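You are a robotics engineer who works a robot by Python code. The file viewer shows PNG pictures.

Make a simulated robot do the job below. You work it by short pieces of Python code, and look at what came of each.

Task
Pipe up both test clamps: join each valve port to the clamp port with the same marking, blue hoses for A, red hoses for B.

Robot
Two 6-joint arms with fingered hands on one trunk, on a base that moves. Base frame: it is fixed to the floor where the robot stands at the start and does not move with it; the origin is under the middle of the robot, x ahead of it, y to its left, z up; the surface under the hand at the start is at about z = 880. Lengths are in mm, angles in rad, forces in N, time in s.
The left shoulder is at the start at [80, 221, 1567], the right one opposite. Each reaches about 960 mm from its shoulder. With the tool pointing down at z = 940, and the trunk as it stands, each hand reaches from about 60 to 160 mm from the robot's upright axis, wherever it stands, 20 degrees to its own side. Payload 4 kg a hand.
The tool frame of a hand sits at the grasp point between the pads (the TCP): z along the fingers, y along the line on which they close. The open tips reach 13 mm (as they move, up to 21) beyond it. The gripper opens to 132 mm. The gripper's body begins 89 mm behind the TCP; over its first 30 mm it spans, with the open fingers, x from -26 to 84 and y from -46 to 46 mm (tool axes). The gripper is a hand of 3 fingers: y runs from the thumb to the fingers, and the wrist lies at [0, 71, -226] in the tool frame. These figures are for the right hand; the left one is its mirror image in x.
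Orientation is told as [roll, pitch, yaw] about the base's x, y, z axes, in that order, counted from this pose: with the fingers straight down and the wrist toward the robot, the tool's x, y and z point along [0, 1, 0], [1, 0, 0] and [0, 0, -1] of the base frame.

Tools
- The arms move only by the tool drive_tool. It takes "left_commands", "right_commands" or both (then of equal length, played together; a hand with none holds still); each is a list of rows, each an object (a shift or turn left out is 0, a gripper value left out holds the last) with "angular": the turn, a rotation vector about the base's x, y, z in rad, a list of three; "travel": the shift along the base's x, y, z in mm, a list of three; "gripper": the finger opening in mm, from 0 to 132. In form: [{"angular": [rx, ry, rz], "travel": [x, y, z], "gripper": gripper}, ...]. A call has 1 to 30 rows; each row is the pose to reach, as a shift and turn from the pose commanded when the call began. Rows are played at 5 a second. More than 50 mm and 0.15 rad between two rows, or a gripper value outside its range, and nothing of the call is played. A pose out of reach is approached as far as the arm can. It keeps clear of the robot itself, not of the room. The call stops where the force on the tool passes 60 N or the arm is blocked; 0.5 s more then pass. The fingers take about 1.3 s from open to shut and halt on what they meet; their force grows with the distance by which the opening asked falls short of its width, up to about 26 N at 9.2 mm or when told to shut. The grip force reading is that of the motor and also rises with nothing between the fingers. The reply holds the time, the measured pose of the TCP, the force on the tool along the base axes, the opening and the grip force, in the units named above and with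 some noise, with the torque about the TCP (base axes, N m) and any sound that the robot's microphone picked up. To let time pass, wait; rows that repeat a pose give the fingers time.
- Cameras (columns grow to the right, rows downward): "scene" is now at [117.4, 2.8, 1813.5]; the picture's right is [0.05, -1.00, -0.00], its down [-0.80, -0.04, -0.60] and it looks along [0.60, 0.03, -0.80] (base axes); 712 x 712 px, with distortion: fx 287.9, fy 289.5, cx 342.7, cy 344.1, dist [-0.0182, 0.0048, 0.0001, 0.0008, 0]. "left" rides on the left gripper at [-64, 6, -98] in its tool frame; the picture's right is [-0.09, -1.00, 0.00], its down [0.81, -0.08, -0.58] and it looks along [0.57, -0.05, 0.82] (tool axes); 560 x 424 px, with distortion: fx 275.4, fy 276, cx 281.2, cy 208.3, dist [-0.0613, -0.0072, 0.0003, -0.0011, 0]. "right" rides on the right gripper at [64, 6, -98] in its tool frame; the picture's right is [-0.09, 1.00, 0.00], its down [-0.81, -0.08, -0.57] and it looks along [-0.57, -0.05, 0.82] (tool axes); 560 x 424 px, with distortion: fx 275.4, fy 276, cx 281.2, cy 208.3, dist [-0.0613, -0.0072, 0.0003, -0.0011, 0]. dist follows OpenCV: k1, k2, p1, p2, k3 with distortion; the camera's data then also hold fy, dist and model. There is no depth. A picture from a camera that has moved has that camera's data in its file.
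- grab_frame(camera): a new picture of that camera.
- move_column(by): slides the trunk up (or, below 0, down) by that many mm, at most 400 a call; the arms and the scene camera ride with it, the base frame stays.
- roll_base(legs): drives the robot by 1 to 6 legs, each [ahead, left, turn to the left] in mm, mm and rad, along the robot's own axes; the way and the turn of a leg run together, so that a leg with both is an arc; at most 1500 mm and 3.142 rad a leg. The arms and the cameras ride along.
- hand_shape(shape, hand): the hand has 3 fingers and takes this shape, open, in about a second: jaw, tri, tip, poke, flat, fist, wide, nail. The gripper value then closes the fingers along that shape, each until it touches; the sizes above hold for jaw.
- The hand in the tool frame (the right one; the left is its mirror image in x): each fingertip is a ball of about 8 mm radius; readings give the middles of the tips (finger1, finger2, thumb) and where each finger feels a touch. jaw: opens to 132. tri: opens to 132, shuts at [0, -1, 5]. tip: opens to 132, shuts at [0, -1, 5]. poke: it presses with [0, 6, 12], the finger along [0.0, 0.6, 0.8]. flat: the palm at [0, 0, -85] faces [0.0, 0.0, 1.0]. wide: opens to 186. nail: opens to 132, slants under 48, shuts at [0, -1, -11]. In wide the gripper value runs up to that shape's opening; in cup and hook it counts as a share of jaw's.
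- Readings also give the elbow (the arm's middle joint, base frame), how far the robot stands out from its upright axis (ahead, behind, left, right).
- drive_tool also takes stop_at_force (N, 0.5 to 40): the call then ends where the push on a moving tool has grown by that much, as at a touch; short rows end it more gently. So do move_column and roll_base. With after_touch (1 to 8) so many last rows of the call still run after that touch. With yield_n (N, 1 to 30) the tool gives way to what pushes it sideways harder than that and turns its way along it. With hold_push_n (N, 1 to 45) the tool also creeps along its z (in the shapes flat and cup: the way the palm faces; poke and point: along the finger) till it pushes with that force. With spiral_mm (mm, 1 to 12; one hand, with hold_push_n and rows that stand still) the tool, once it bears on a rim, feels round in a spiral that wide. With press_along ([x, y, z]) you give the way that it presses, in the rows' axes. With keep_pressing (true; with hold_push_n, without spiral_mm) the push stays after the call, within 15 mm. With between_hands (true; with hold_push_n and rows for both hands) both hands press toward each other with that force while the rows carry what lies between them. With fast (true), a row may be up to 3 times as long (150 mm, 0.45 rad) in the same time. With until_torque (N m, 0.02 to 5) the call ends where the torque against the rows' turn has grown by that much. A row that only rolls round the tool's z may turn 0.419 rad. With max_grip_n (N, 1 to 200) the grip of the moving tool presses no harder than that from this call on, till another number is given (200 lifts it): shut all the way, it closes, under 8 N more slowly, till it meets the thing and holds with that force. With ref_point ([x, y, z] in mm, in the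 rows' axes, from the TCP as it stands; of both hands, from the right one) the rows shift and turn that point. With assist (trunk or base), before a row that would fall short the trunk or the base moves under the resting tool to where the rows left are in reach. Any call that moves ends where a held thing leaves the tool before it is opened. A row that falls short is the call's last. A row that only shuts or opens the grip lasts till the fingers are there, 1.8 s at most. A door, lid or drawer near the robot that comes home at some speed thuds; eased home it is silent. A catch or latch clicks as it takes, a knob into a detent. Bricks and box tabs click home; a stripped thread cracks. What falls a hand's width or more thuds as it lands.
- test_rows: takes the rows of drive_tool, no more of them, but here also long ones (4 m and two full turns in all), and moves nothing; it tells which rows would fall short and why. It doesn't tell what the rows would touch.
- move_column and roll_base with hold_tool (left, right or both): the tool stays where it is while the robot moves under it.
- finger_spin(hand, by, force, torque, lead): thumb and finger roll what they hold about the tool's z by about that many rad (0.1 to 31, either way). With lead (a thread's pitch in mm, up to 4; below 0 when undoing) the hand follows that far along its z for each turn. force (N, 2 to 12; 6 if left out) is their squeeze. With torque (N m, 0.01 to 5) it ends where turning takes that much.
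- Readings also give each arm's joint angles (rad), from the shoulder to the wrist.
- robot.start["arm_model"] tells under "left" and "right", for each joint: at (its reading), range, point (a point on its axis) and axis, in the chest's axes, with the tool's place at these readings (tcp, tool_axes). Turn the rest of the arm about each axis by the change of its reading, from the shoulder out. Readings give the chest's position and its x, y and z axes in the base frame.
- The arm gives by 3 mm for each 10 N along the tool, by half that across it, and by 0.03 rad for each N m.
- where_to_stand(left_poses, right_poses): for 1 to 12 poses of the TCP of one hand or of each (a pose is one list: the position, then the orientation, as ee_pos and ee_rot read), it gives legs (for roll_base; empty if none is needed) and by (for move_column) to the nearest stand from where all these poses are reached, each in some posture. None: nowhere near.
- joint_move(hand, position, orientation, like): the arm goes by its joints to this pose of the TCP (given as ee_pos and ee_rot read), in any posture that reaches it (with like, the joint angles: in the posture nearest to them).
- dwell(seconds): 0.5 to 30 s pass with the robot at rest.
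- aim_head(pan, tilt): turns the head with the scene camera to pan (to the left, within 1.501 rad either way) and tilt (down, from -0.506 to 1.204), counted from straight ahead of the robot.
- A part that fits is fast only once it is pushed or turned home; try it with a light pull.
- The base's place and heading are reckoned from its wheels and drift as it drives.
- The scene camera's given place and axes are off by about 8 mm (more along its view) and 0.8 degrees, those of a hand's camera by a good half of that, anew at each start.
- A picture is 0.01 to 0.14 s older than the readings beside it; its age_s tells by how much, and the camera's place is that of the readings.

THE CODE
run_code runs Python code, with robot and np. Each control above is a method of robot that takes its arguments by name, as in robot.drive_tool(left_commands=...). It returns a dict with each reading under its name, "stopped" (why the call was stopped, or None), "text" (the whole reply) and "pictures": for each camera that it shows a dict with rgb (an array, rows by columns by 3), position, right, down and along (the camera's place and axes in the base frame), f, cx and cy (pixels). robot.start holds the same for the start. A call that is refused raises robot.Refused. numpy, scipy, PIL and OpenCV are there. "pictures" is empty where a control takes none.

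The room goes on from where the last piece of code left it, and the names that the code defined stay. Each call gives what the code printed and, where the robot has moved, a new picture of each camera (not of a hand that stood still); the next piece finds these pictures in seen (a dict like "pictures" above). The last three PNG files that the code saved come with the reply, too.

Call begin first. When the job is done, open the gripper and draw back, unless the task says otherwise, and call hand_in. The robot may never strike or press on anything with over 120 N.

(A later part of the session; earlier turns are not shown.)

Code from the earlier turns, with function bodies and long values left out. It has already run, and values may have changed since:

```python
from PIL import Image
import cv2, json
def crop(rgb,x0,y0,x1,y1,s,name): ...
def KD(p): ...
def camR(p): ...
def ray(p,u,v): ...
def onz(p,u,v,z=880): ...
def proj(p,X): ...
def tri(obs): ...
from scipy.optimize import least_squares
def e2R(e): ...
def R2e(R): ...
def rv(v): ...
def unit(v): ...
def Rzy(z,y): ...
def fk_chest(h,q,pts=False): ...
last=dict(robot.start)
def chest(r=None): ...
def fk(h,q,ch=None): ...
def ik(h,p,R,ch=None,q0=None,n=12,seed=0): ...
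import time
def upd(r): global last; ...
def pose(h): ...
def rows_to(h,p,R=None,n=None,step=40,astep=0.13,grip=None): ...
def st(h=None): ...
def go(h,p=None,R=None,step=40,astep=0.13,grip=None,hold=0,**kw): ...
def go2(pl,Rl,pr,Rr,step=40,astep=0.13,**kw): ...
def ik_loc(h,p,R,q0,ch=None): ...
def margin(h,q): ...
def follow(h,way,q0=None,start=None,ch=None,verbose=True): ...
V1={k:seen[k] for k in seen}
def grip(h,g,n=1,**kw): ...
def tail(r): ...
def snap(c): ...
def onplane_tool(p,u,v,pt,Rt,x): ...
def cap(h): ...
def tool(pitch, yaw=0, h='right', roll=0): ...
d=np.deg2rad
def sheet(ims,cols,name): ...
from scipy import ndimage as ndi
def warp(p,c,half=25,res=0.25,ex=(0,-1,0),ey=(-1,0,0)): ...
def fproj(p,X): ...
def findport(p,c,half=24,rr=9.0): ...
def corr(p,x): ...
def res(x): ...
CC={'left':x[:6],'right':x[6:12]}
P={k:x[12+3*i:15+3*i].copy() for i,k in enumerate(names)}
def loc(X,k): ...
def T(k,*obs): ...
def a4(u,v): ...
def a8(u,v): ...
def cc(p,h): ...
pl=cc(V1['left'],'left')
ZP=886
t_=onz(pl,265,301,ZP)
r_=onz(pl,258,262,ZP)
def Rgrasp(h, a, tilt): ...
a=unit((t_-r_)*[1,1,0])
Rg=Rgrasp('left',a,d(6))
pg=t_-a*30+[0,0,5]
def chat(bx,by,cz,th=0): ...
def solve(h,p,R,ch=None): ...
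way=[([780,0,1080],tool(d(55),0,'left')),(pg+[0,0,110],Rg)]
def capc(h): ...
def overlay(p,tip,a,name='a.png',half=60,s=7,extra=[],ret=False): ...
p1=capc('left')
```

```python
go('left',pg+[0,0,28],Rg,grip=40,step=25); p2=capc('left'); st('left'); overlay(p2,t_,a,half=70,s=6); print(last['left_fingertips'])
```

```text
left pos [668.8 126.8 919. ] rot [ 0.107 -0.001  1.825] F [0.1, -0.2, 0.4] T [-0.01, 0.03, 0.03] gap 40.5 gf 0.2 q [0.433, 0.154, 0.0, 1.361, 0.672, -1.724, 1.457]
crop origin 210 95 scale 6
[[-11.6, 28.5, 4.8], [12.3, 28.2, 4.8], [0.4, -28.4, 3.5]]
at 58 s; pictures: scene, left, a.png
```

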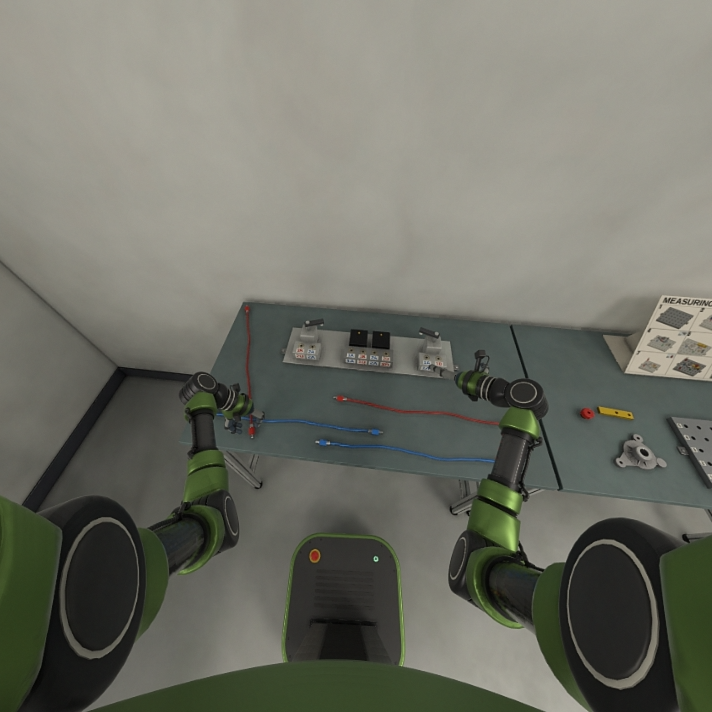

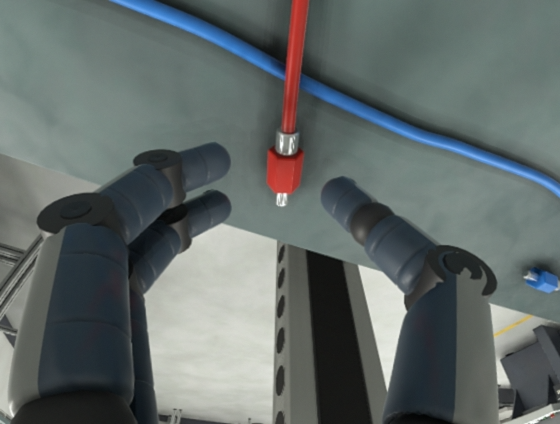

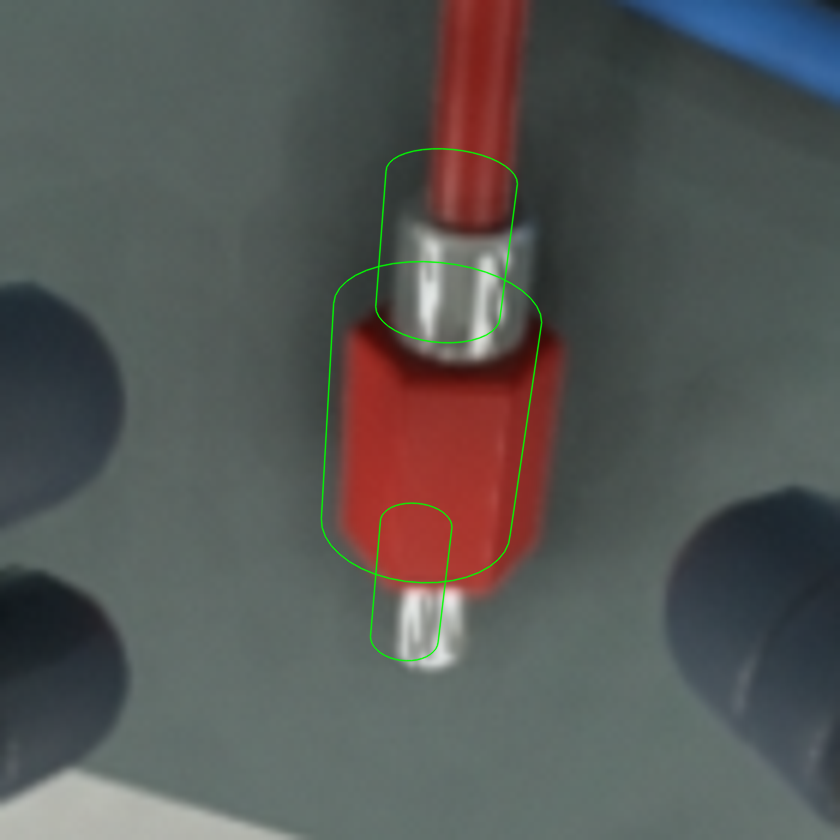

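```python
LS,LB,LF=13.7,35.6,47.5
def frame(a,ref):
    a=unit(a); u=unit(np.array(ref,float)-a*(a@ref)); return u,np.cross(a,u)
def parts(tip,a,roll,ref,hl=10):
    u,v=frame(a,ref); out=[]
    for s0,s1,r,n,col in [(0,LS,3.3,14,0),(LS,LB,9.24,6,1),(LB,LF,5.3,16,0),(LF,LF+hl,3.2,12,1)]:
        th=np.arange(n)*2*np.pi/n+(roll+np.pi/6 if n==6 else 0)
        out.append((np.vstack([tip-a*ss+r*(np.outer(np.cos(th),u)+np.outer(np.sin(th),v)) for ss in(s0,s1)]),col))
    return out
def sdpoly(uv,G):
    hi=cv2.convexHull(uv.astype(np.float32),returnPoints=False)[:,0]; H=uv[hi]; E=np.roll(H,-1,0)-H; L=np.linalg.norm(E,axis=1); k=L>1e-3
    N=np.c_[E[k,1],-E[k,0]]/L[k,None]; H=H[k]
    if ((H-H.mean(0))*N).sum()<0: N=-N
    return (G@N.T-(H*N).sum(1)).max(1)
def alpha(rgb,col):
    R,G,B=np.moveaxis(np.asarray(rgb).astype(float),2,0)
    if col=='red':
        A=np.clip((R-G-0.08*R)/(0.60*R+3),0,1); F=(B>R+7)&(B>G+1)&(B<135)
    else:
        A=np.clip((B-R-0.30*B)/(0.40*B+3),0,1); F=(B>R+7)&(B>G+1)&(B<120)&((B-R)<0.48*B); F=ndi.binary_opening(F,iterations=2)
    F=ndi.binary_dilation(ndi.binary_opening(F),iterations=2)
    return A,F
def fitplug(views,col,tip,a,roll=0,ref=(0,0,1),prior=(8,8,8,0.3),show='a.png',scale=6,half=70,fixroll=False):
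    tip=np.array(tip,float); a=unit(a); ref=np.array(ref,float); u,v=frame(a,ref); cen=tip-a*25
    def un(x):
        aa=unit(a+u*x[3]/25+v*x[4]/25); return cen+x[:3]+aa*25,aa,roll+x[5]/9
    x=np.zeros(6); pr=np.array([prior[0],prior[1],prior[2],prior[3]*25,prior[3]*25,0.05 if fixroll else 9])
    AF=[alpha(p['rgb'],col) for p in views]
    for sig,mar in [(4,14),(2,8),(1,5),(0.6,4)]:
        D=[]; t,aa,ro=un(x); PT=parts(t,aa,ro,ref)
        for p,(A,F) in zip(views,AF):
            uv=fproj(p,np.vstack([q for q,_ in PT[:3]])); lo=np.maximum(uv.min(0)-mar,0).astype(int); hi=np.minimum(uv.max(0)+mar,[A.shape[1]-1,A.shape[0]-1]).astype(int)
            stp=2 if sig>1.5 else 1
            G=np.stack(np.meshgrid(np.arange(lo[0],hi[0]+1,stp),np.arange(lo[1],hi[1]+1,stp)),-1).reshape(-1,2)
            k=(sdpoly(uv,G)<mar)&~F[G[:,1],G[:,0]]; G=G[k]
            Wt=ndi.gaussian_filter((~F).astype(float),max(sig-0.5,0.01)); Ab=ndi.gaussian_filter(A*~F,max(sig-0.5,0.01))/np.maximum(Wt,1e-3)
            D.append((p,G.astype(float),Ab[G[:,1],G[:,0]]))
        def f(x):
            t,aa,ro=un(x); PT=parts(t,aa,ro,ref,18); r=[]
            for p,G,Av in D:
                sc=(t-np.array(p['position']))@aa
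                order=np.argsort([-abs(sc-s_) for s_ in (7,24.6,41.5,53)])
                M=np.zeros(len(G))
                for i in order:
                    m=1/(1+np.exp(np.clip(sdpoly(fproj(p,PT[i][0]),G)/(0.58*sig),-30,30))); M=M*(1-m)+m*PT[i][1]
                r.append((M-Av)/0.4)
            return np.r_[np.concatenate(r),x/pr]
        s_=least_squares(f,x,loss='soft_l1',f_scale=0.7,max_nfev=15,jac=lambda x:np.array([(f(x+e*0.05)-f(x-e*0.05))/0.1 for e in np.eye(6)]).T); x=s_.x
    t,aa,ro=un(x)
    if show: Image.fromarray(np.hstack([drawplug(p,t,aa,ro,ref,half,scale) for p in views])).save(show)
    return t,aa,ro,float(np.sqrt(np.mean(s_.fun**2))*0.4)
def drawplug(p,t,a,ro,ref,half=70,s=6,extra=[]):
    c=fproj(p,t-a*22)[0]; x0,y0=int(c[0]-half),int(c[1]-half)
    im=np.array(Image.fromarray(np.asarray(p['rgb']).astype(np.uint8)).crop((x0,y0,x0+2*half,y0+2*half)).resize((2*half*s,2*half*s),Image.BICUBIC))
    px=lambda X:((fproj(p,X)-[x0,y0]+0.5)*s*16).astype(np.int32)
    for q,_ in parts(t,a,ro,np.array(ref,float))[:3]: cv2.polylines(im,[cv2.convexHull(px(q))],True,(0,255,0),1,cv2.LINE_AA,4)
    th=np.linspace(0,2*np.pi,40)
    for X,r in extra: cv2.polylines(im,[px(np.array(X)+r*np.c_[np.cos(th),np.sin(th),0*th])],True,(255,255,0),1,cv2.LINE_AA,4)
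    return im
t0=time.time(); F1=fitplug([p1,p2],'red',t_,a); print(F1,time.time()-t0)
print(fitplug([p2],'red',t_,a,prior=(8,8,0.05,0.3),show=None))
```

```text
(array([638.753, 115.328, 884.762]), array([-0.96 , -0.266, -0.088]), np.float64(0.0065172207223525985), 0.15067394970727976) 3.2443480491638184
(array([637.91 , 114.781, 884.054]), array([-0.961, -0.267, -0.077]), np.float64(-0.01010639369884935), 0.11194959694954516)
at 58 s; pictures: a.png
```

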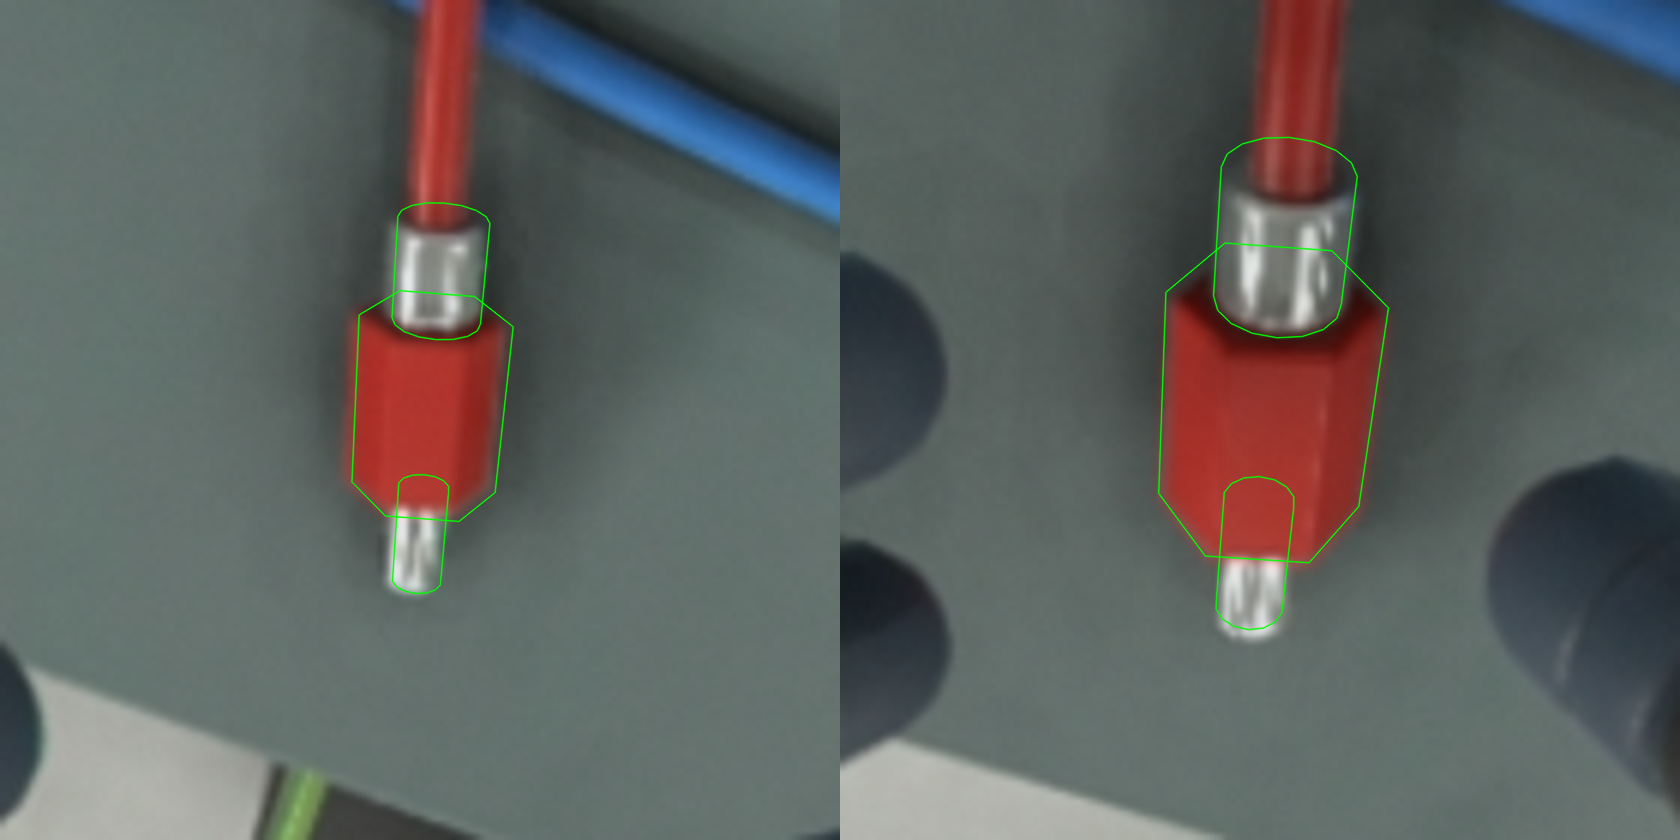

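```python
t_,a_=F1[0],F1[1]; a=unit(a_*[1,1,0]); Rg=Rgrasp('left',a,d(9))
g=t_-a_*(LS+17); pg=g-4.5*Rg[:,2]; print(g,pg)
go('left',[pg[0],pg[1],903],Rg,grip=34,step=10); st('left')
r=go('left',[pg[0],pg[1],886],Rg,step=1.5,stop_at_force=3); st('left'); print(r['text'])
```

```text
[668.227 123.481 887.456] [668.906 123.669 891.901]
left pos [668.7 123.4 902. ] rot [ 0.153 -0.002  1.838] F [-0.5, -0.5, 0.1] T [0.01, 0.02, 0.0] gap 34.5 gf 0.1 q [0.422, 0.188, 0.0, 1.262, 0.668, -1.696, 1.466]
  >> stopped in row 7 (left hand): the force on the tool changed by as much as was asked; the commanded pose now lies on the row's line, as far along as the tool got | left_touch: [[-16.0, 25.3, 14.2], -, -] | stopped in row 7 (left hand): the force on the tool changed by as much as was asked; the commanded pose now lies on the row's line, as far along as the tool got
left pos [668.3 123.5 895.9] rot [ 0.152 -0.004  1.838] F [0.1, -0.3, 1.7] T [0.05, -0.02, 0.04] gap 34.5 gf 0.1 q [0.422, 0.194, 0.0, 1.239, 0.667, -1.679, 1.456]
clock: 60.7
left_ee_pos: [668.3, 123.5, 895.9]
left_ee_rot: [0.152, -0.004, 1.838]
left_contact_force: [0.1, -0.3, 1.7]
left_wrist_torque: [0.05, -0.02, 0.04]
left_finger_gap: 34.5
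left_grip_force: 0.1
left_shape: jaw
left_fingertips: [[-12.2, 24.9, 4.6], [11.8, 24.7, 5.4], [-0.8, -26.3, 3.8]]
left_touch: [[-16.0, 25.3, 14.2], -, -]
left_joint angles: [0.422, 0.194, 0.0, 1.239, 0.667, -1.679, 1.456]
left_elbow: [378.2, 61.2, 1204.6]
right_ee_pos: [799.8, -518.7, 1099.4]
right_ee_rot: [0.871, -0.001, -1.571]
right_contact_force: [-0.4, 0.1, 0.5]
right_wrist_torque: [0.0, 0.03, 0.01]
right_finger_gap: 132.4
right_grip_force: 0.1
right_shape: jaw
right_fingertips: [[12.3, 73.5, 4.9], [-11.9, 74.4, 4.8], [-0.3, -75.2, 4.1]]
right_joint angles: [0.45, 0.01, 0.0, 1.826, 0.995, -1.456, 0.873]
right_elbow: [320.0, -443.1, 1193.9]
left joints allow a turn about the tool's z of: [0.698, -1.396]
trunk travel left (down, up): [-819.0, 21.0]
robot x, y, heading: [196.9, -206.4, 0.006]
stands out: [623.0, 290.0, 467.0, 454.0]
chest position: [201.7, -205.7, 1567.3]
chest axes: [[1.0, 0.0053, -0.002], [-0.0053, 1.0, -0.0001], [0.002, 0.0001, 1.0]]
head pan, tilt: [0.049, 0.922]
stopped in row 7 (left hand): the force on the tool changed by as much as was asked; the commanded pose now lies on the row's line, as far along as the tool got
at 61 s; pictures: scene, left
```

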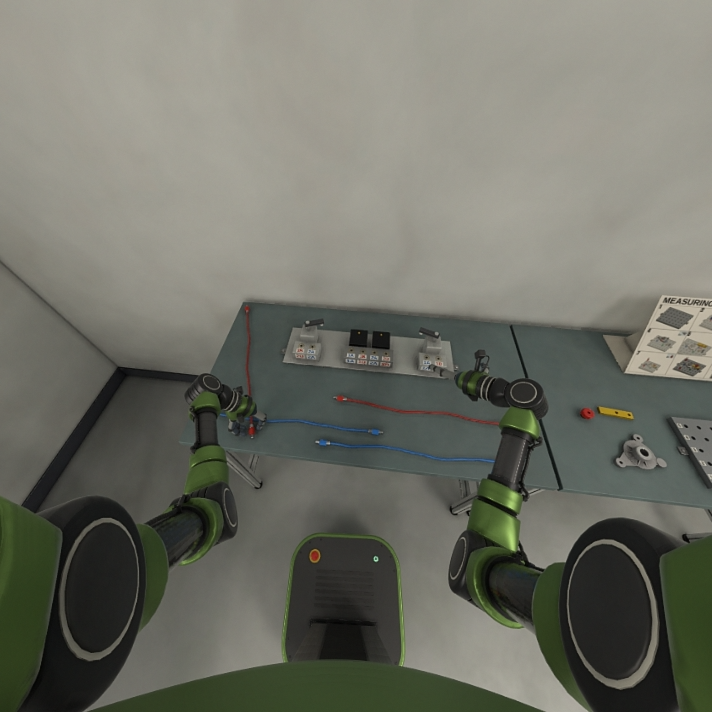

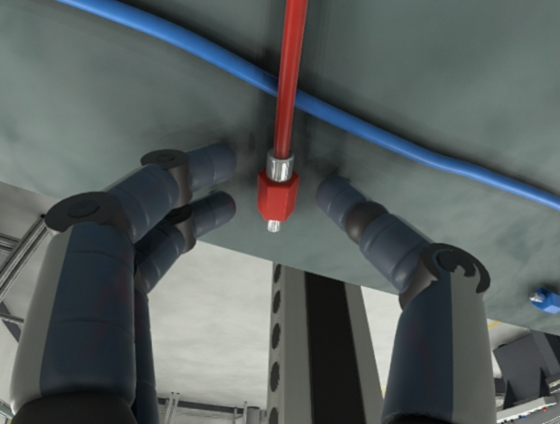

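```python
def tips(h): print('tips',last[h+'_fingertips'],'touch',r.get(h+'_touch'))
r=upd(robot.drive_tool(left_commands=[{'gripper':26},{'gripper':20},{'gripper':15},{'gripper':12},{'gripper':12}])); tail(r); st('left'); tips('left')
p3=capc('left')
r=upd(robot.drive_tool(left_commands=[{'gripper':7},{'gripper':3},{'gripper':3},{'gripper':3}])); tail(r); st('left'); tips('left')
p4=capc('left')
sheet([p3['rgb'][120:280,180:380],p4['rgb'][120:280,180:380]],2,'a.png'); im=Image.open('a.png'); im.resize((im.width*4,im.height*4),Image.BICUBIC).save('a.png')
```

```text
>> stopped in row 3 (left hand): the held thing left the tool; the commanded pose is now the measured one | left_mean force: [0.12, 0.26, 1.23] | left_touch: [[-6.6, 10.2, 8.1], [10.9, 9.0, 8.1], [-1.3, -7.6, 7.4]] | right_mean force: [0.05, 0.01, 0.08] | stopped in row 3 (left hand): the held thing left the tool; the commanded pose is now the measured one
left pos [668.3 123.5 895.4] rot [ 0.152 -0.001  1.837] F [-0.4, -0.2, -0.5] T [0.01, -0.01, -0.01] gap 16.1 gf 4.9 q [0.422, 0.194, 0.0, 1.236, 0.667, -1.679, 1.452]
tips [[-12.4, 15.3, 3.8], [11.6, 15.1, 5.1], [-0.2, -14.4, 3.3]] touch [[-6.6, 10.2, 8.1], [10.9, 9.0, 8.1], [-1.3, -7.6, 7.4]]
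  >> None | left_mean force: [0.07, 0.06, 0.35] | left_touch: [[-7.6, 8.9, 6.3], [11.4, 8.8, 7.0], [-0.7, -7.7, 7.1]] | right_mean force: [-0.27, -0.14, 0.0]
left pos [667.7 122.9 896.1] rot [ 0.152 -0.001  1.837] F [-0.3, -1.0, 0.0] T [0.01, 0.0, 0.01] gap 15.6 gf 5.4 q [0.422, 0.194, 0.0, 1.236, 0.667, -1.679, 1.452]
tips [[-12.1, 14.3, 4.7], [12.3, 15.3, 3.9], [-0.1, -13.4, 3.4]] touch [[-7.6, 8.9, 6.3], [11.4, 8.8, 7.0], [-0.7, -7.7, 7.1]]
at 64 s; pictures: scene, left, a.png
```

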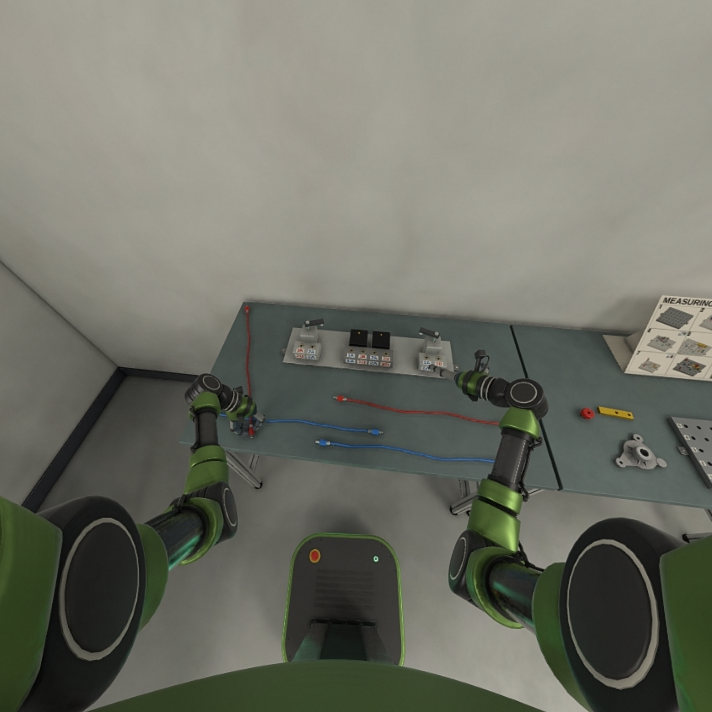

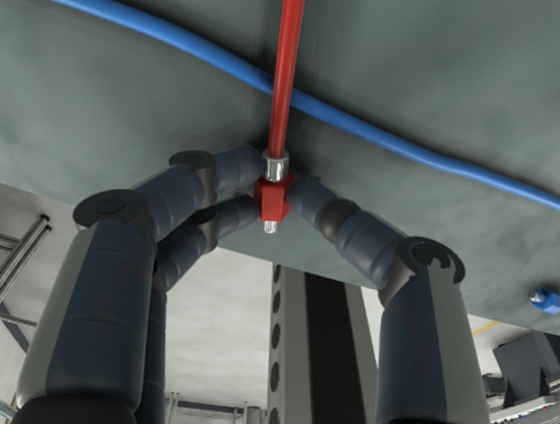

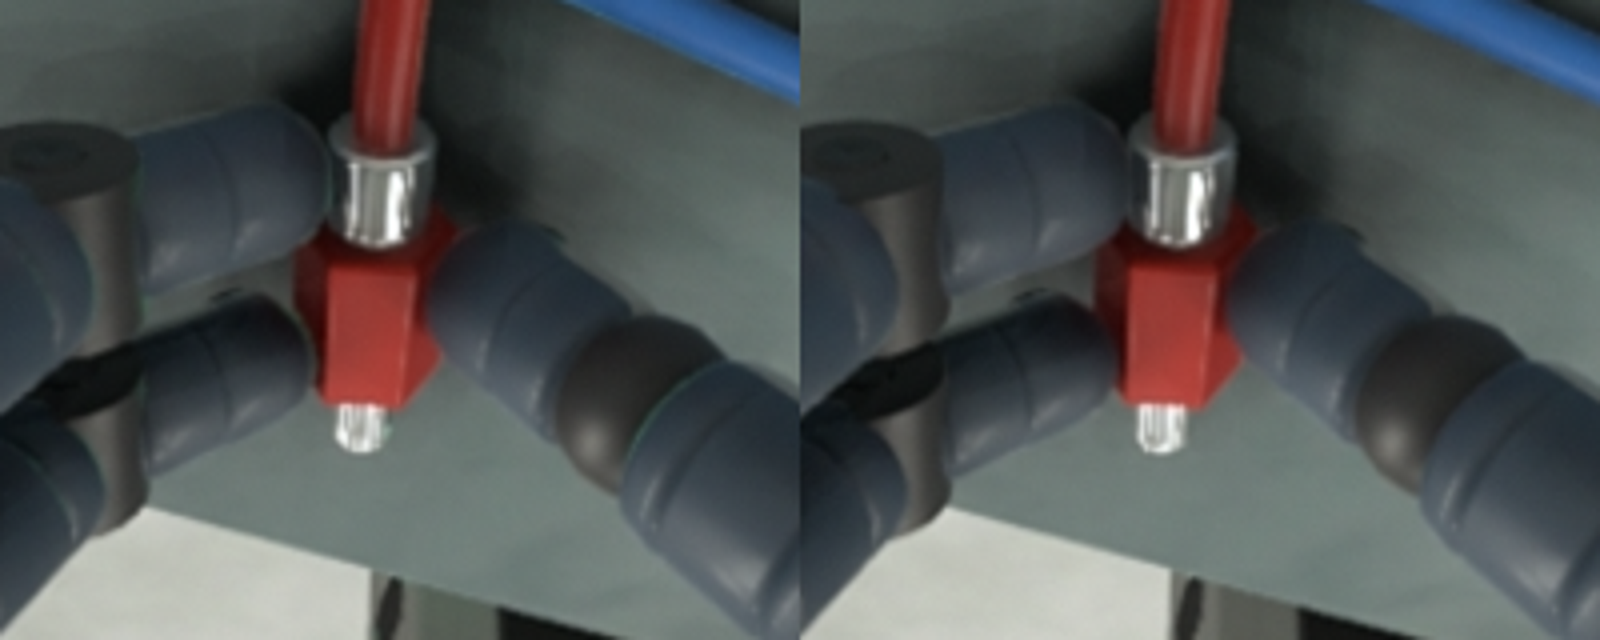

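```python
r=upd(robot.drive_tool(left_commands=[{'gripper':0}]*6,max_grip_n=200)); tail(r); st('left'); tips('left')
p4=capc('left'); pt,Rt=pose('left')
Fh=fitplug([p4],'red',t_,a_,roll=0.2,half=50,scale=8); print(Fh); print('in tool',Rt.T@(Fh[0]-pt),Rt.T@Fh[1])
```

```text
>> None | left_mean force: [0.11, 0.08, 0.38] | left_touch: [[-8.9, 9.1, 7.6], [10.2, 9.6, 7.7], [-1.0, -7.5, 6.8]] | right_mean force: [-0.12, 0.09, 0.13]
left pos [667.7 122.9 896.1] rot [ 0.152 -0.001  1.837] F [0.7, 0.1, 1.1] T [0.01, -0.06, 0.0] gap 15.7 gf 5.0 q [0.422, 0.194, 0.0, 1.234, 0.667, -1.679, 1.452]
tips [[-11.6, 14.1, 3.6], [12.3, 15.3, 3.9], [-0.1, -13.4, 3.4]] touch [[-8.9, 9.1, 7.6], [10.2, 9.6, 7.7], [-1.0, -7.5, 6.8]]
(array([631.642, 114.083, 879.626]), array([-0.959, -0.284,  0.   ]), np.float64(0.003947501348889937), 0.20099536117429434)
in tool [34.185  0.963 21.904] [ 0.988 -0.022  0.151]
at 66 s; pictures: scene, a.png
```

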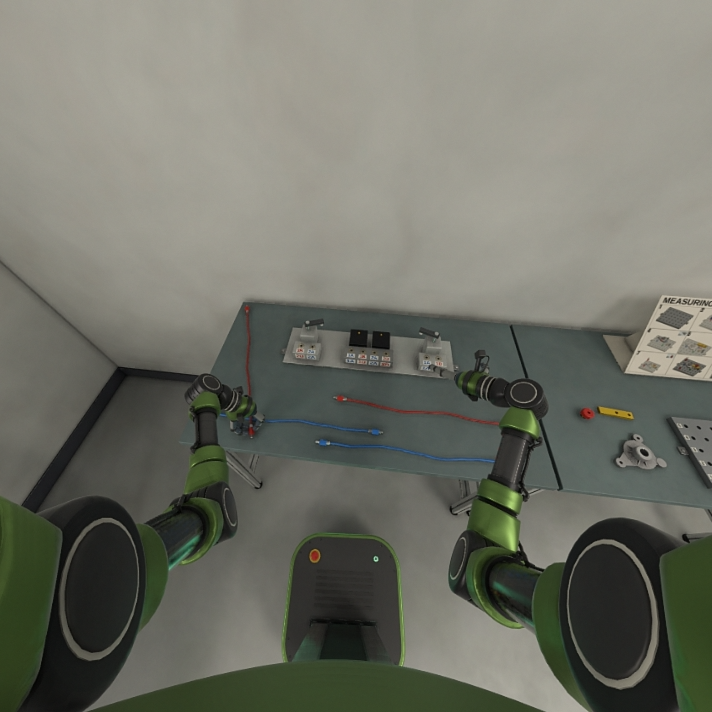

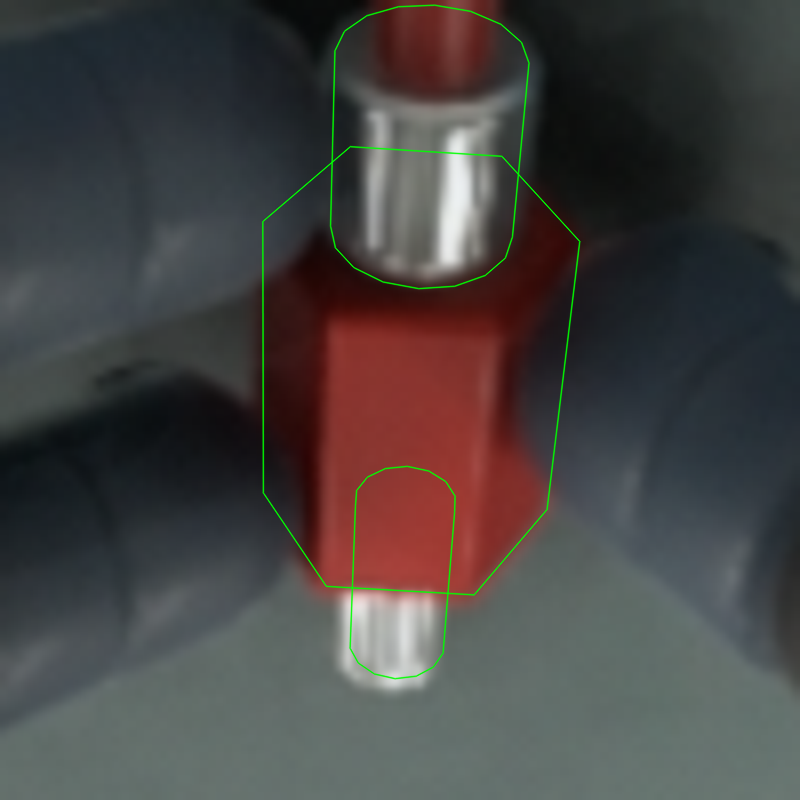

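```python
grip('left',34); pt,Rt=pose('left'); go('left',pt+[0,0,25],step=12)
upd(robot.hand_shape(shape='nail',hand='left')); r=grip('left',32); tips('left')
p5=capc('left'); F1=fitplug([p5],'red',t_,a_,prior=(8,8,0.05,0.3),half=50,scale=8); print(F1)
```

```text
>> None | left_mean force: [-0.08, -0.11, 0.93] | left_touch: [[-15.9, 23.4, 13.5], -, -] | right_mean force: [-0.03, 0.02, -0.07]
  >> None | left_mean force: [-0.14, -0.03, 0.1] | right_mean force: [0.15, 0.3, 0.18]
tips [[-11.7, 23.5, -10.6], [11.6, 24.3, -10.3], [0.5, -23.8, -12.5]] touch None
(array([639.1  , 116.74 , 883.914]), array([-0.958, -0.262, -0.119]), np.float64(-0.03300943253756142), 0.1341930138188647)
at 73 s; pictures: scene, left, a.png
```

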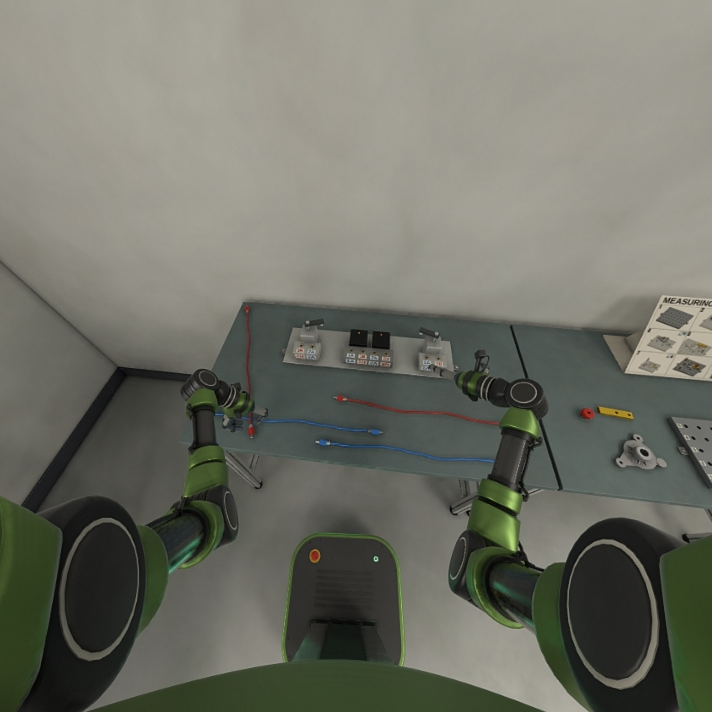

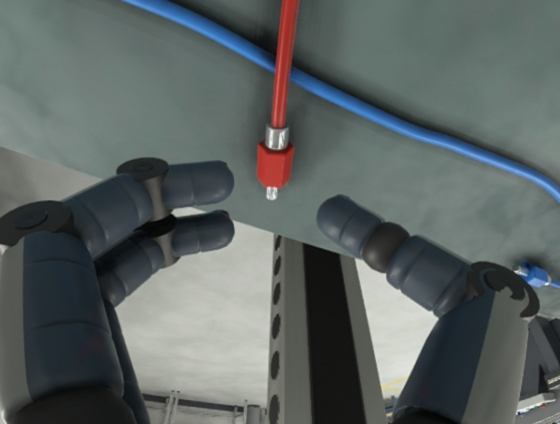

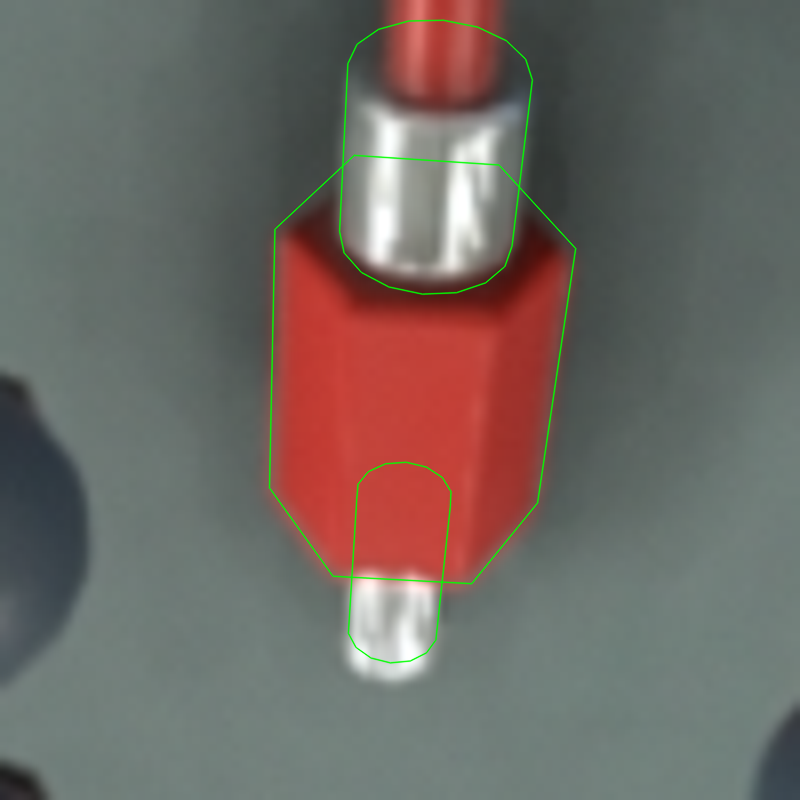

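```python
ZT=879.5
def fitflat(views,col,tip,a,**kw):
    # plug lying on the bench: height and pitch held
    tip=np.array(tip,float); tip[2]=ZT+8; a=unit(np.array(a)*[1,1,0])
    return fitplug(views,col,tip,a,prior=(12,12,0.05,0.4),flat=True,**kw)
import inspect
def fitplug(views,col,tip,a,roll=0,ref=(0,0,1),prior=(8,8,8,0.3),show='a.png',scale=6,half=60,flat=False,pr=None,Rp=None):
    tip=np.array(tip,float); a=unit(a); ref=np.array(ref,float); u,v=frame(a,ref); cen=tip-a*25; Rp=np.eye(3) if Rp is None else Rp
    def un(x):
        aa=unit(a+u*x[3]/25+v*x[4]/25); return cen+Rp@x[:3]+aa*25,aa,roll+x[5]/9
    x=np.zeros(6)
    if pr is None: pr=np.array([prior[0],prior[1],prior[2],0.02 if flat else prior[3]*25,prior[3]*25,9])
    AF=[alpha(p['rgb'],col) for p in views]
    for sig,mar in [(4,14),(2,8),(1,5),(0.6,4)]:
        D=[]; t,aa,ro=un(x); PT=parts(t,aa,ro,ref)
        for p,(A,F) in zip(views,AF):
            uv=fproj(p,np.vstack([q for q,_ in PT[:3]])); lo=np.maximum(uv.min(0)-mar,0).astype(int); hi=np.minimum(uv.max(0)+mar,[A.shape[1]-1,A.shape[0]-1]).astype(int)
            stp=2 if sig>1.5 else 1
            G=np.stack(np.meshgrid(np.arange(lo[0],hi[0]+1,stp),np.arange(lo[1],hi[1]+1,stp)),-1).reshape(-1,2)
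            k=(sdpoly(uv,G)<mar)&~F[G[:,1],G[:,0]]; G=G[k]
            Wt=ndi.gaussian_filter((~F).astype(float),max(sig-0.5,0.01)); Ab=ndi.gaussian_filter(A*~F,max(sig-0.5,0.01))/np.maximum(Wt,1e-3)
            D.append((p,G.astype(float),Ab[G[:,1],G[:,0]]))
        def f(x):
            t,aa,ro=un(x); PT=parts(t,aa,ro,ref,18); r=[]
            for p,G,Av in D:
                sc=(t-np.array(p['position']))@aa
                order=np.argsort([-abs(sc-s_) for s_ in (7,24.6,41.5,53)])
                M=np.zeros(len(G))
                for i in order:
                    m=1/(1+np.exp(np.clip(sdpoly(fproj(p,PT[i][0]),G)/(0.58*sig),-30,30))); M=M*(1-m)+m*PT[i][1]
                e=(M-Av)/0.28; r.append(0.7*np.sign(e)*np.sqrt(2*(np.sqrt(1+e*e)-1)))
            return np.r_[np.concatenate(r),x/pr]
        s_=least_squares(f,x,max_nfev=15,jac=lambda x:np.array([(f(x+e*0.05)-f(x-e*0.05))/0.1 for e in np.eye(6)]).T); x=s_.x
    t,aa,ro=un(x)
    if show: Image.fromarray(np.hstack([drawplug(p,t,aa,ro,ref,half,scale) for p in views])).save(show)
    return t,aa,ro,float(np.sqrt(np.mean(s_.fun**2))*0.4)
def alpha(rgb,col):
    R,G,B=np.moveaxis(np.asarray(rgb).astype(float),2,0)
    if col=='red':
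        A=np.clip((R-G-0.10*R)/(0.58*R+2),0,1); F=(B>R+7)&(B>G+1)&(B<135)
    else:
        A=np.clip((B-R-0.30*B)/(0.40*B+3),0,1); F=(B>R+7)&(B>G+1)&(B<120)&((B-R)<0.48*B); F=ndi.binary_opening(F,iterations=2)
    F=ndi.binary_dilation(ndi.binary_opening(F),iterations=2)|(np.maximum(np.maximum(R,G),B)<42)
    return A,F
F1=fitflat([p5],'red',F1[0],F1[1],half=50,scale=8); print(F1)
t_,a=F1[0],unit(F1[1]*[1,1,0]); Rg=Rgrasp('left',a,d(4))
g=t_-a*(LS+17); pg=g+11.3*Rg[:,2]; print(g,pg)
go('left',[pg[0],pg[1],886],Rg,step=10); st('left')
r=go('left',[pg[0],pg[1],872],Rg,step=1.2,stop_at_force=3); st('left'); tips('left')
```

```text
(array([638.458, 116.333, 887.44 ]), array([-0.963, -0.268, -0.   ]), np.float64(-0.2132276521171619), 0.13830545490816945)
[668.036 124.556 887.44 ] [667.277 124.344 876.168]
left pos [667.7 124.  887. ] rot [ 0.072 -0.002  1.838] F [0.2, -0.1, 0.5] T [0.0, 0.01, -0.03] gap 32.0 gf 0.0 q [0.431, 0.145, 0.0, 1.278, 0.674, -1.616, 1.391]
  >> stopped in row 10 (left hand): the force on the tool changed by as much as was asked; the commanded pose now lies on the row's line, as far along as the tool got | left_touch: [-, -, [-5.2, -23.5, -0.9]] | stopped in row 10 (left hand): the force on the tool changed by as much as was asked; the commanded pose now lies on the row's line, as far along as the tool got
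left pos [668.7 123.5 878. ] rot [0.064 0.001 1.844] F [-0.2, -0.4, 1.2] T [-0.04, 0.0, -0.02] gap 32.2 gf 0.1 q [0.433, 0.147, 0.0, 1.251, 0.679, -1.59, 1.375]
tips [[-11.7, 23.5, -10.6], [11.6, 24.3, -10.3], [0.0, -25.8, -11.9]] touch [None, None, [-5.2, -23.5, -0.9]]
at 77 s; pictures: scene, left, a.png
```

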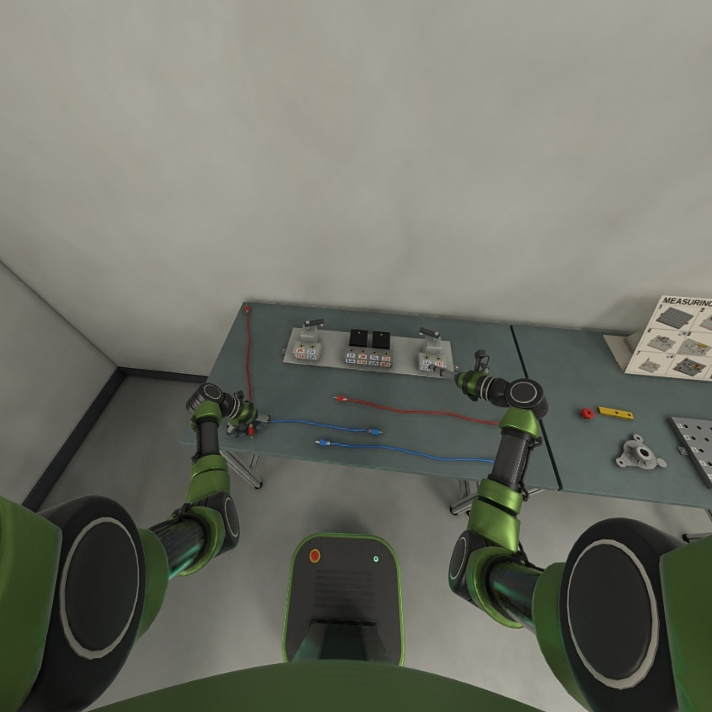

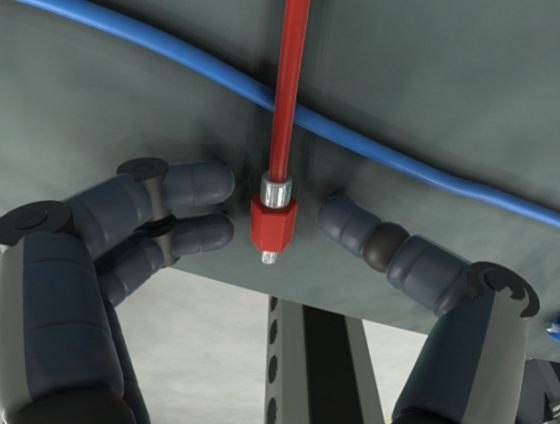

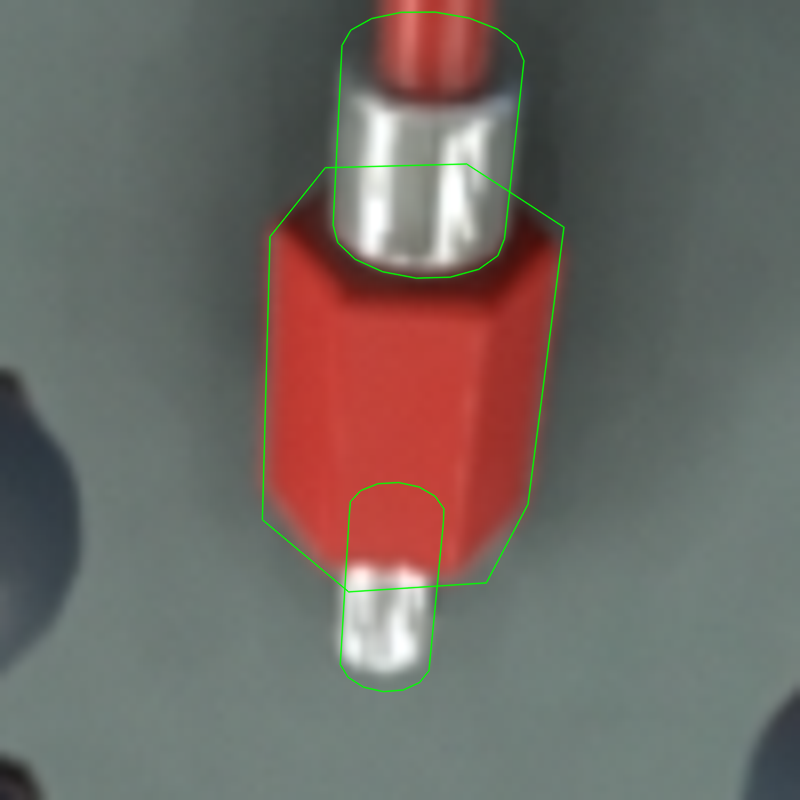

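```python
r=upd(robot.drive_tool(left_commands=[{'gripper':0}]*5,max_grip_n=6,hold_push_n=3)); tail(r); st('left'); tips('left')
p3=capc('left')
r=upd(robot.drive_tool(left_commands=[{'gripper':0}]*5,max_grip_n=200)); tail(r); st('left'); tips('left')
p4=capc('left')
def zoom(ps,box=(180,140,380,300),s=4,name='a.png'):
    sheet([p['rgb'][box[1]:box[3],box[0]:box[2]] for p in ps],len(ps),name); im=Image.open(name); im.resize((int(im.width*s),int(im.height*s)),Image.BICUBIC).save(name)
zoom([p3,p4])
```

```text
>> None | left_mean force: [0.5, 0.01, 2.99] | left_touch: [[-12.5, 7.5, -10.8], [11.1, 8.7, -9.0], [-0.9, -10.4, -8.0]] | right_mean force: [-0.31, -0.09, -0.17]
left pos [668.5 122.4 877.9] rot [0.064 0.    1.844] F [0.2, 0.0, 3.8] T [-0.02, 0.04, 0.01] gap 12.4 gf 6.1 q [0.433, 0.148, 0.0, 1.246, 0.677, -1.587, 1.374]
tips [[-12.0, 12.6, -11.6], [11.4, 14.7, -11.6], [0.2, -13.8, -12.5]] touch [[-12.5, 7.5, -10.8], [11.1, 8.7, -9.0], [-0.9, -10.4, -8.0]]
  >> None | left_mean force: [-0.07, 0.07, 3.27] | left_touch: [[-11.5, 6.9, -10.9], [10.5, 9.0, -9.7], [0.2, -9.9, -10.1]] | right_mean force: [-0.18, 0.01, 0.15]
left pos [668.5 122.4 877.7] rot [0.064 0.    1.844] F [-0.1, 0.3, 4.3] T [-0.01, -0.01, 0.01] gap 11.8 gf 9.9 q [0.433, 0.148, 0.0, 1.244, 0.677, -1.587, 1.374]
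tips [[-12.5, 11.8, -11.1], [11.7, 14.2, -10.8], [-0.3, -13.8, -12.5]] touch [[-11.5, 6.9, -10.9], [10.5, 9.0, -9.7], [0.2, -9.9, -10.1]]
at 82 s; pictures: scene, left, a.png
```

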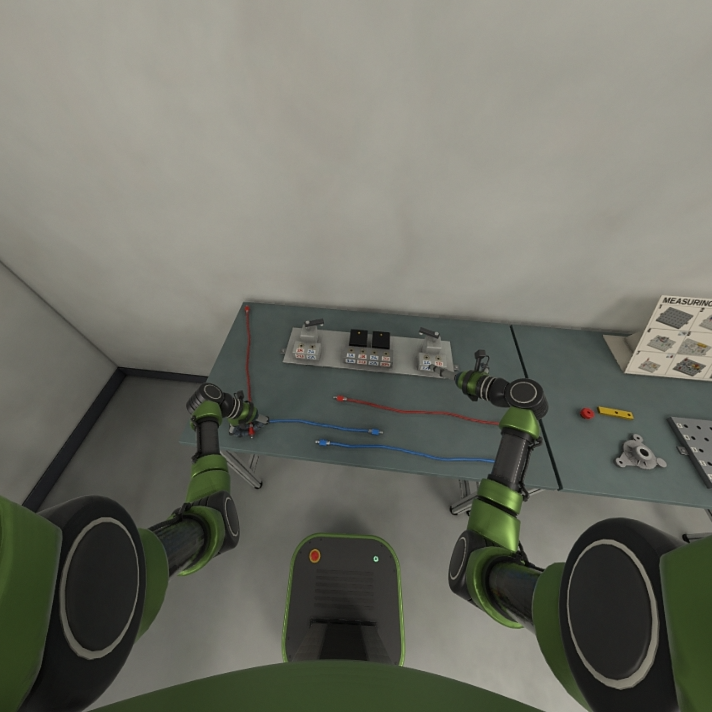

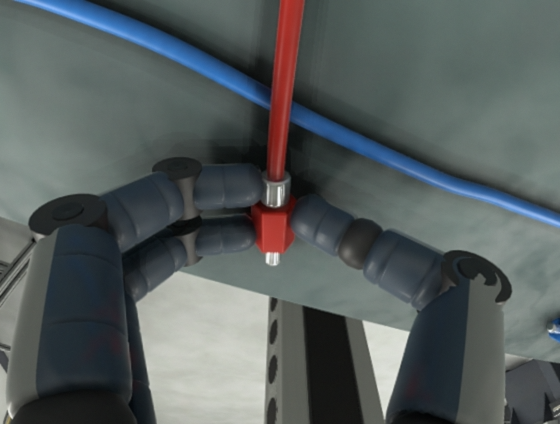

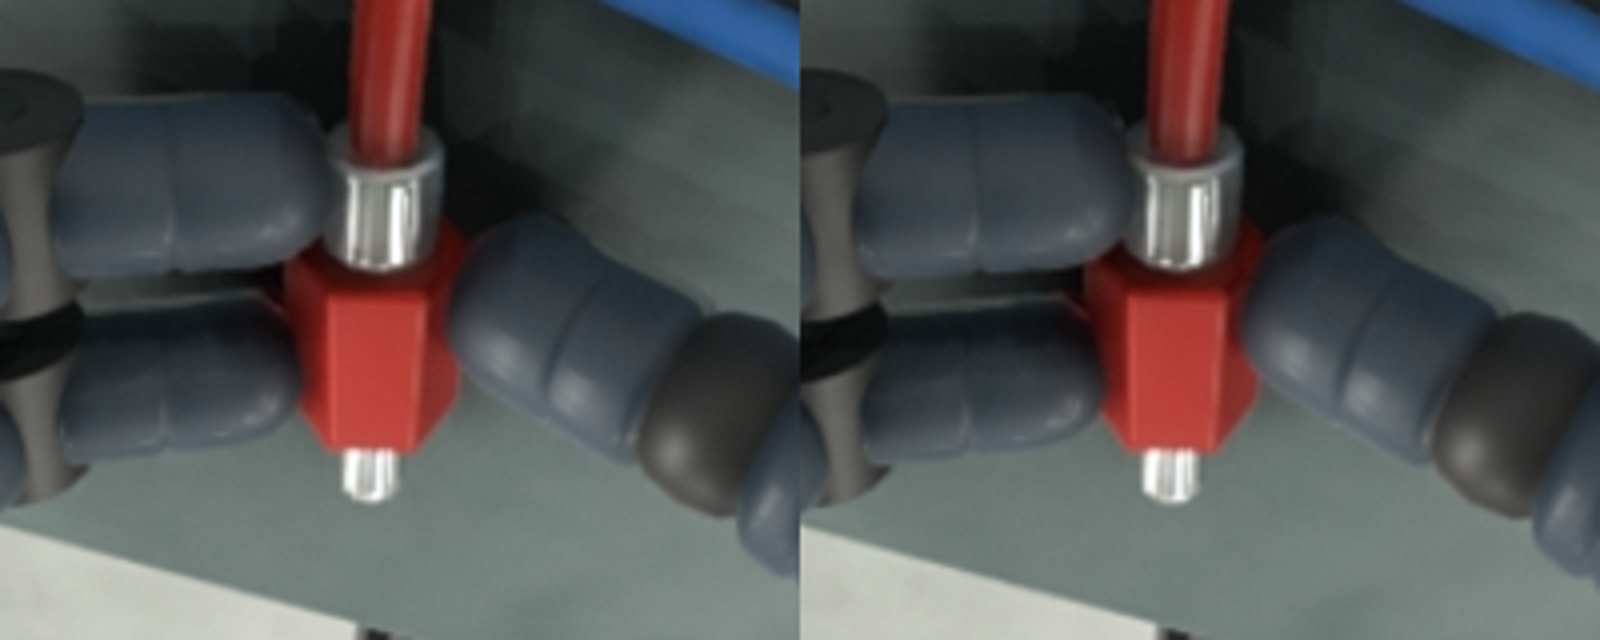

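```python
pt,Rt=pose('left'); r=go('left',pt+[0,0,24],step=6,hold=3); st('left'); tips('left')
r=upd(robot.drive_tool(left_commands=[{'gripper':0}]*8)); tail(r); st('left'); tips('left')
p5=capc('left'); zoom([p4,p5])
```

```text
>> None | left_mean force: [0.41, 0.03, -0.21] | left_touch: [[-11.7, 6.9, -10.0], [10.5, 8.7, -8.2], [-0.1, -8.6, -10.3]] | right_mean force: [-0.12, 0.04, 0.05]
left pos [666.8 123.8 899.4] rot [0.064 0.    1.844] F [0.4, -0.4, -0.4] T [0.0, 0.02, -0.02] gap 11.7 gf 9.5 q [0.433, 0.129, 0.0, 1.339, 0.681, -1.642, 1.419]
tips [[-11.8, 13.3, -10.4], [11.7, 14.2, -10.8], [-0.3, -13.8, -12.5]] touch [[-11.7, 6.9, -10.0], [10.5, 8.7, -8.2], [-0.1, -8.6, -10.3]]
  >> None | left_mean force: [0.33, 0.12, -0.34] | left_touch: [[-12.3, 7.7, -9.4], [11.1, 8.9, -8.4], [0.1, -8.9, -9.8]] | right_mean force: [-0.02, -0.15, 0.22]
left pos [666.8 123.9 899.4] rot [0.064 0.    1.844] F [0.5, 0.3, 0.0] T [-0.01, 0.01, 0.0] gap 11.7 gf 10.0 q [0.433, 0.129, 0.0, 1.337, 0.679, -1.642, 1.419]
tips [[-11.8, 13.3, -10.4], [11.7, 14.2, -10.8], [-0.3, -13.8, -12.5]] touch [[-12.3, 7.7, -9.4], [11.1, 8.9, -8.4], [0.1, -8.9, -9.8]]
at 86 s; pictures: scene, left, a.png
```

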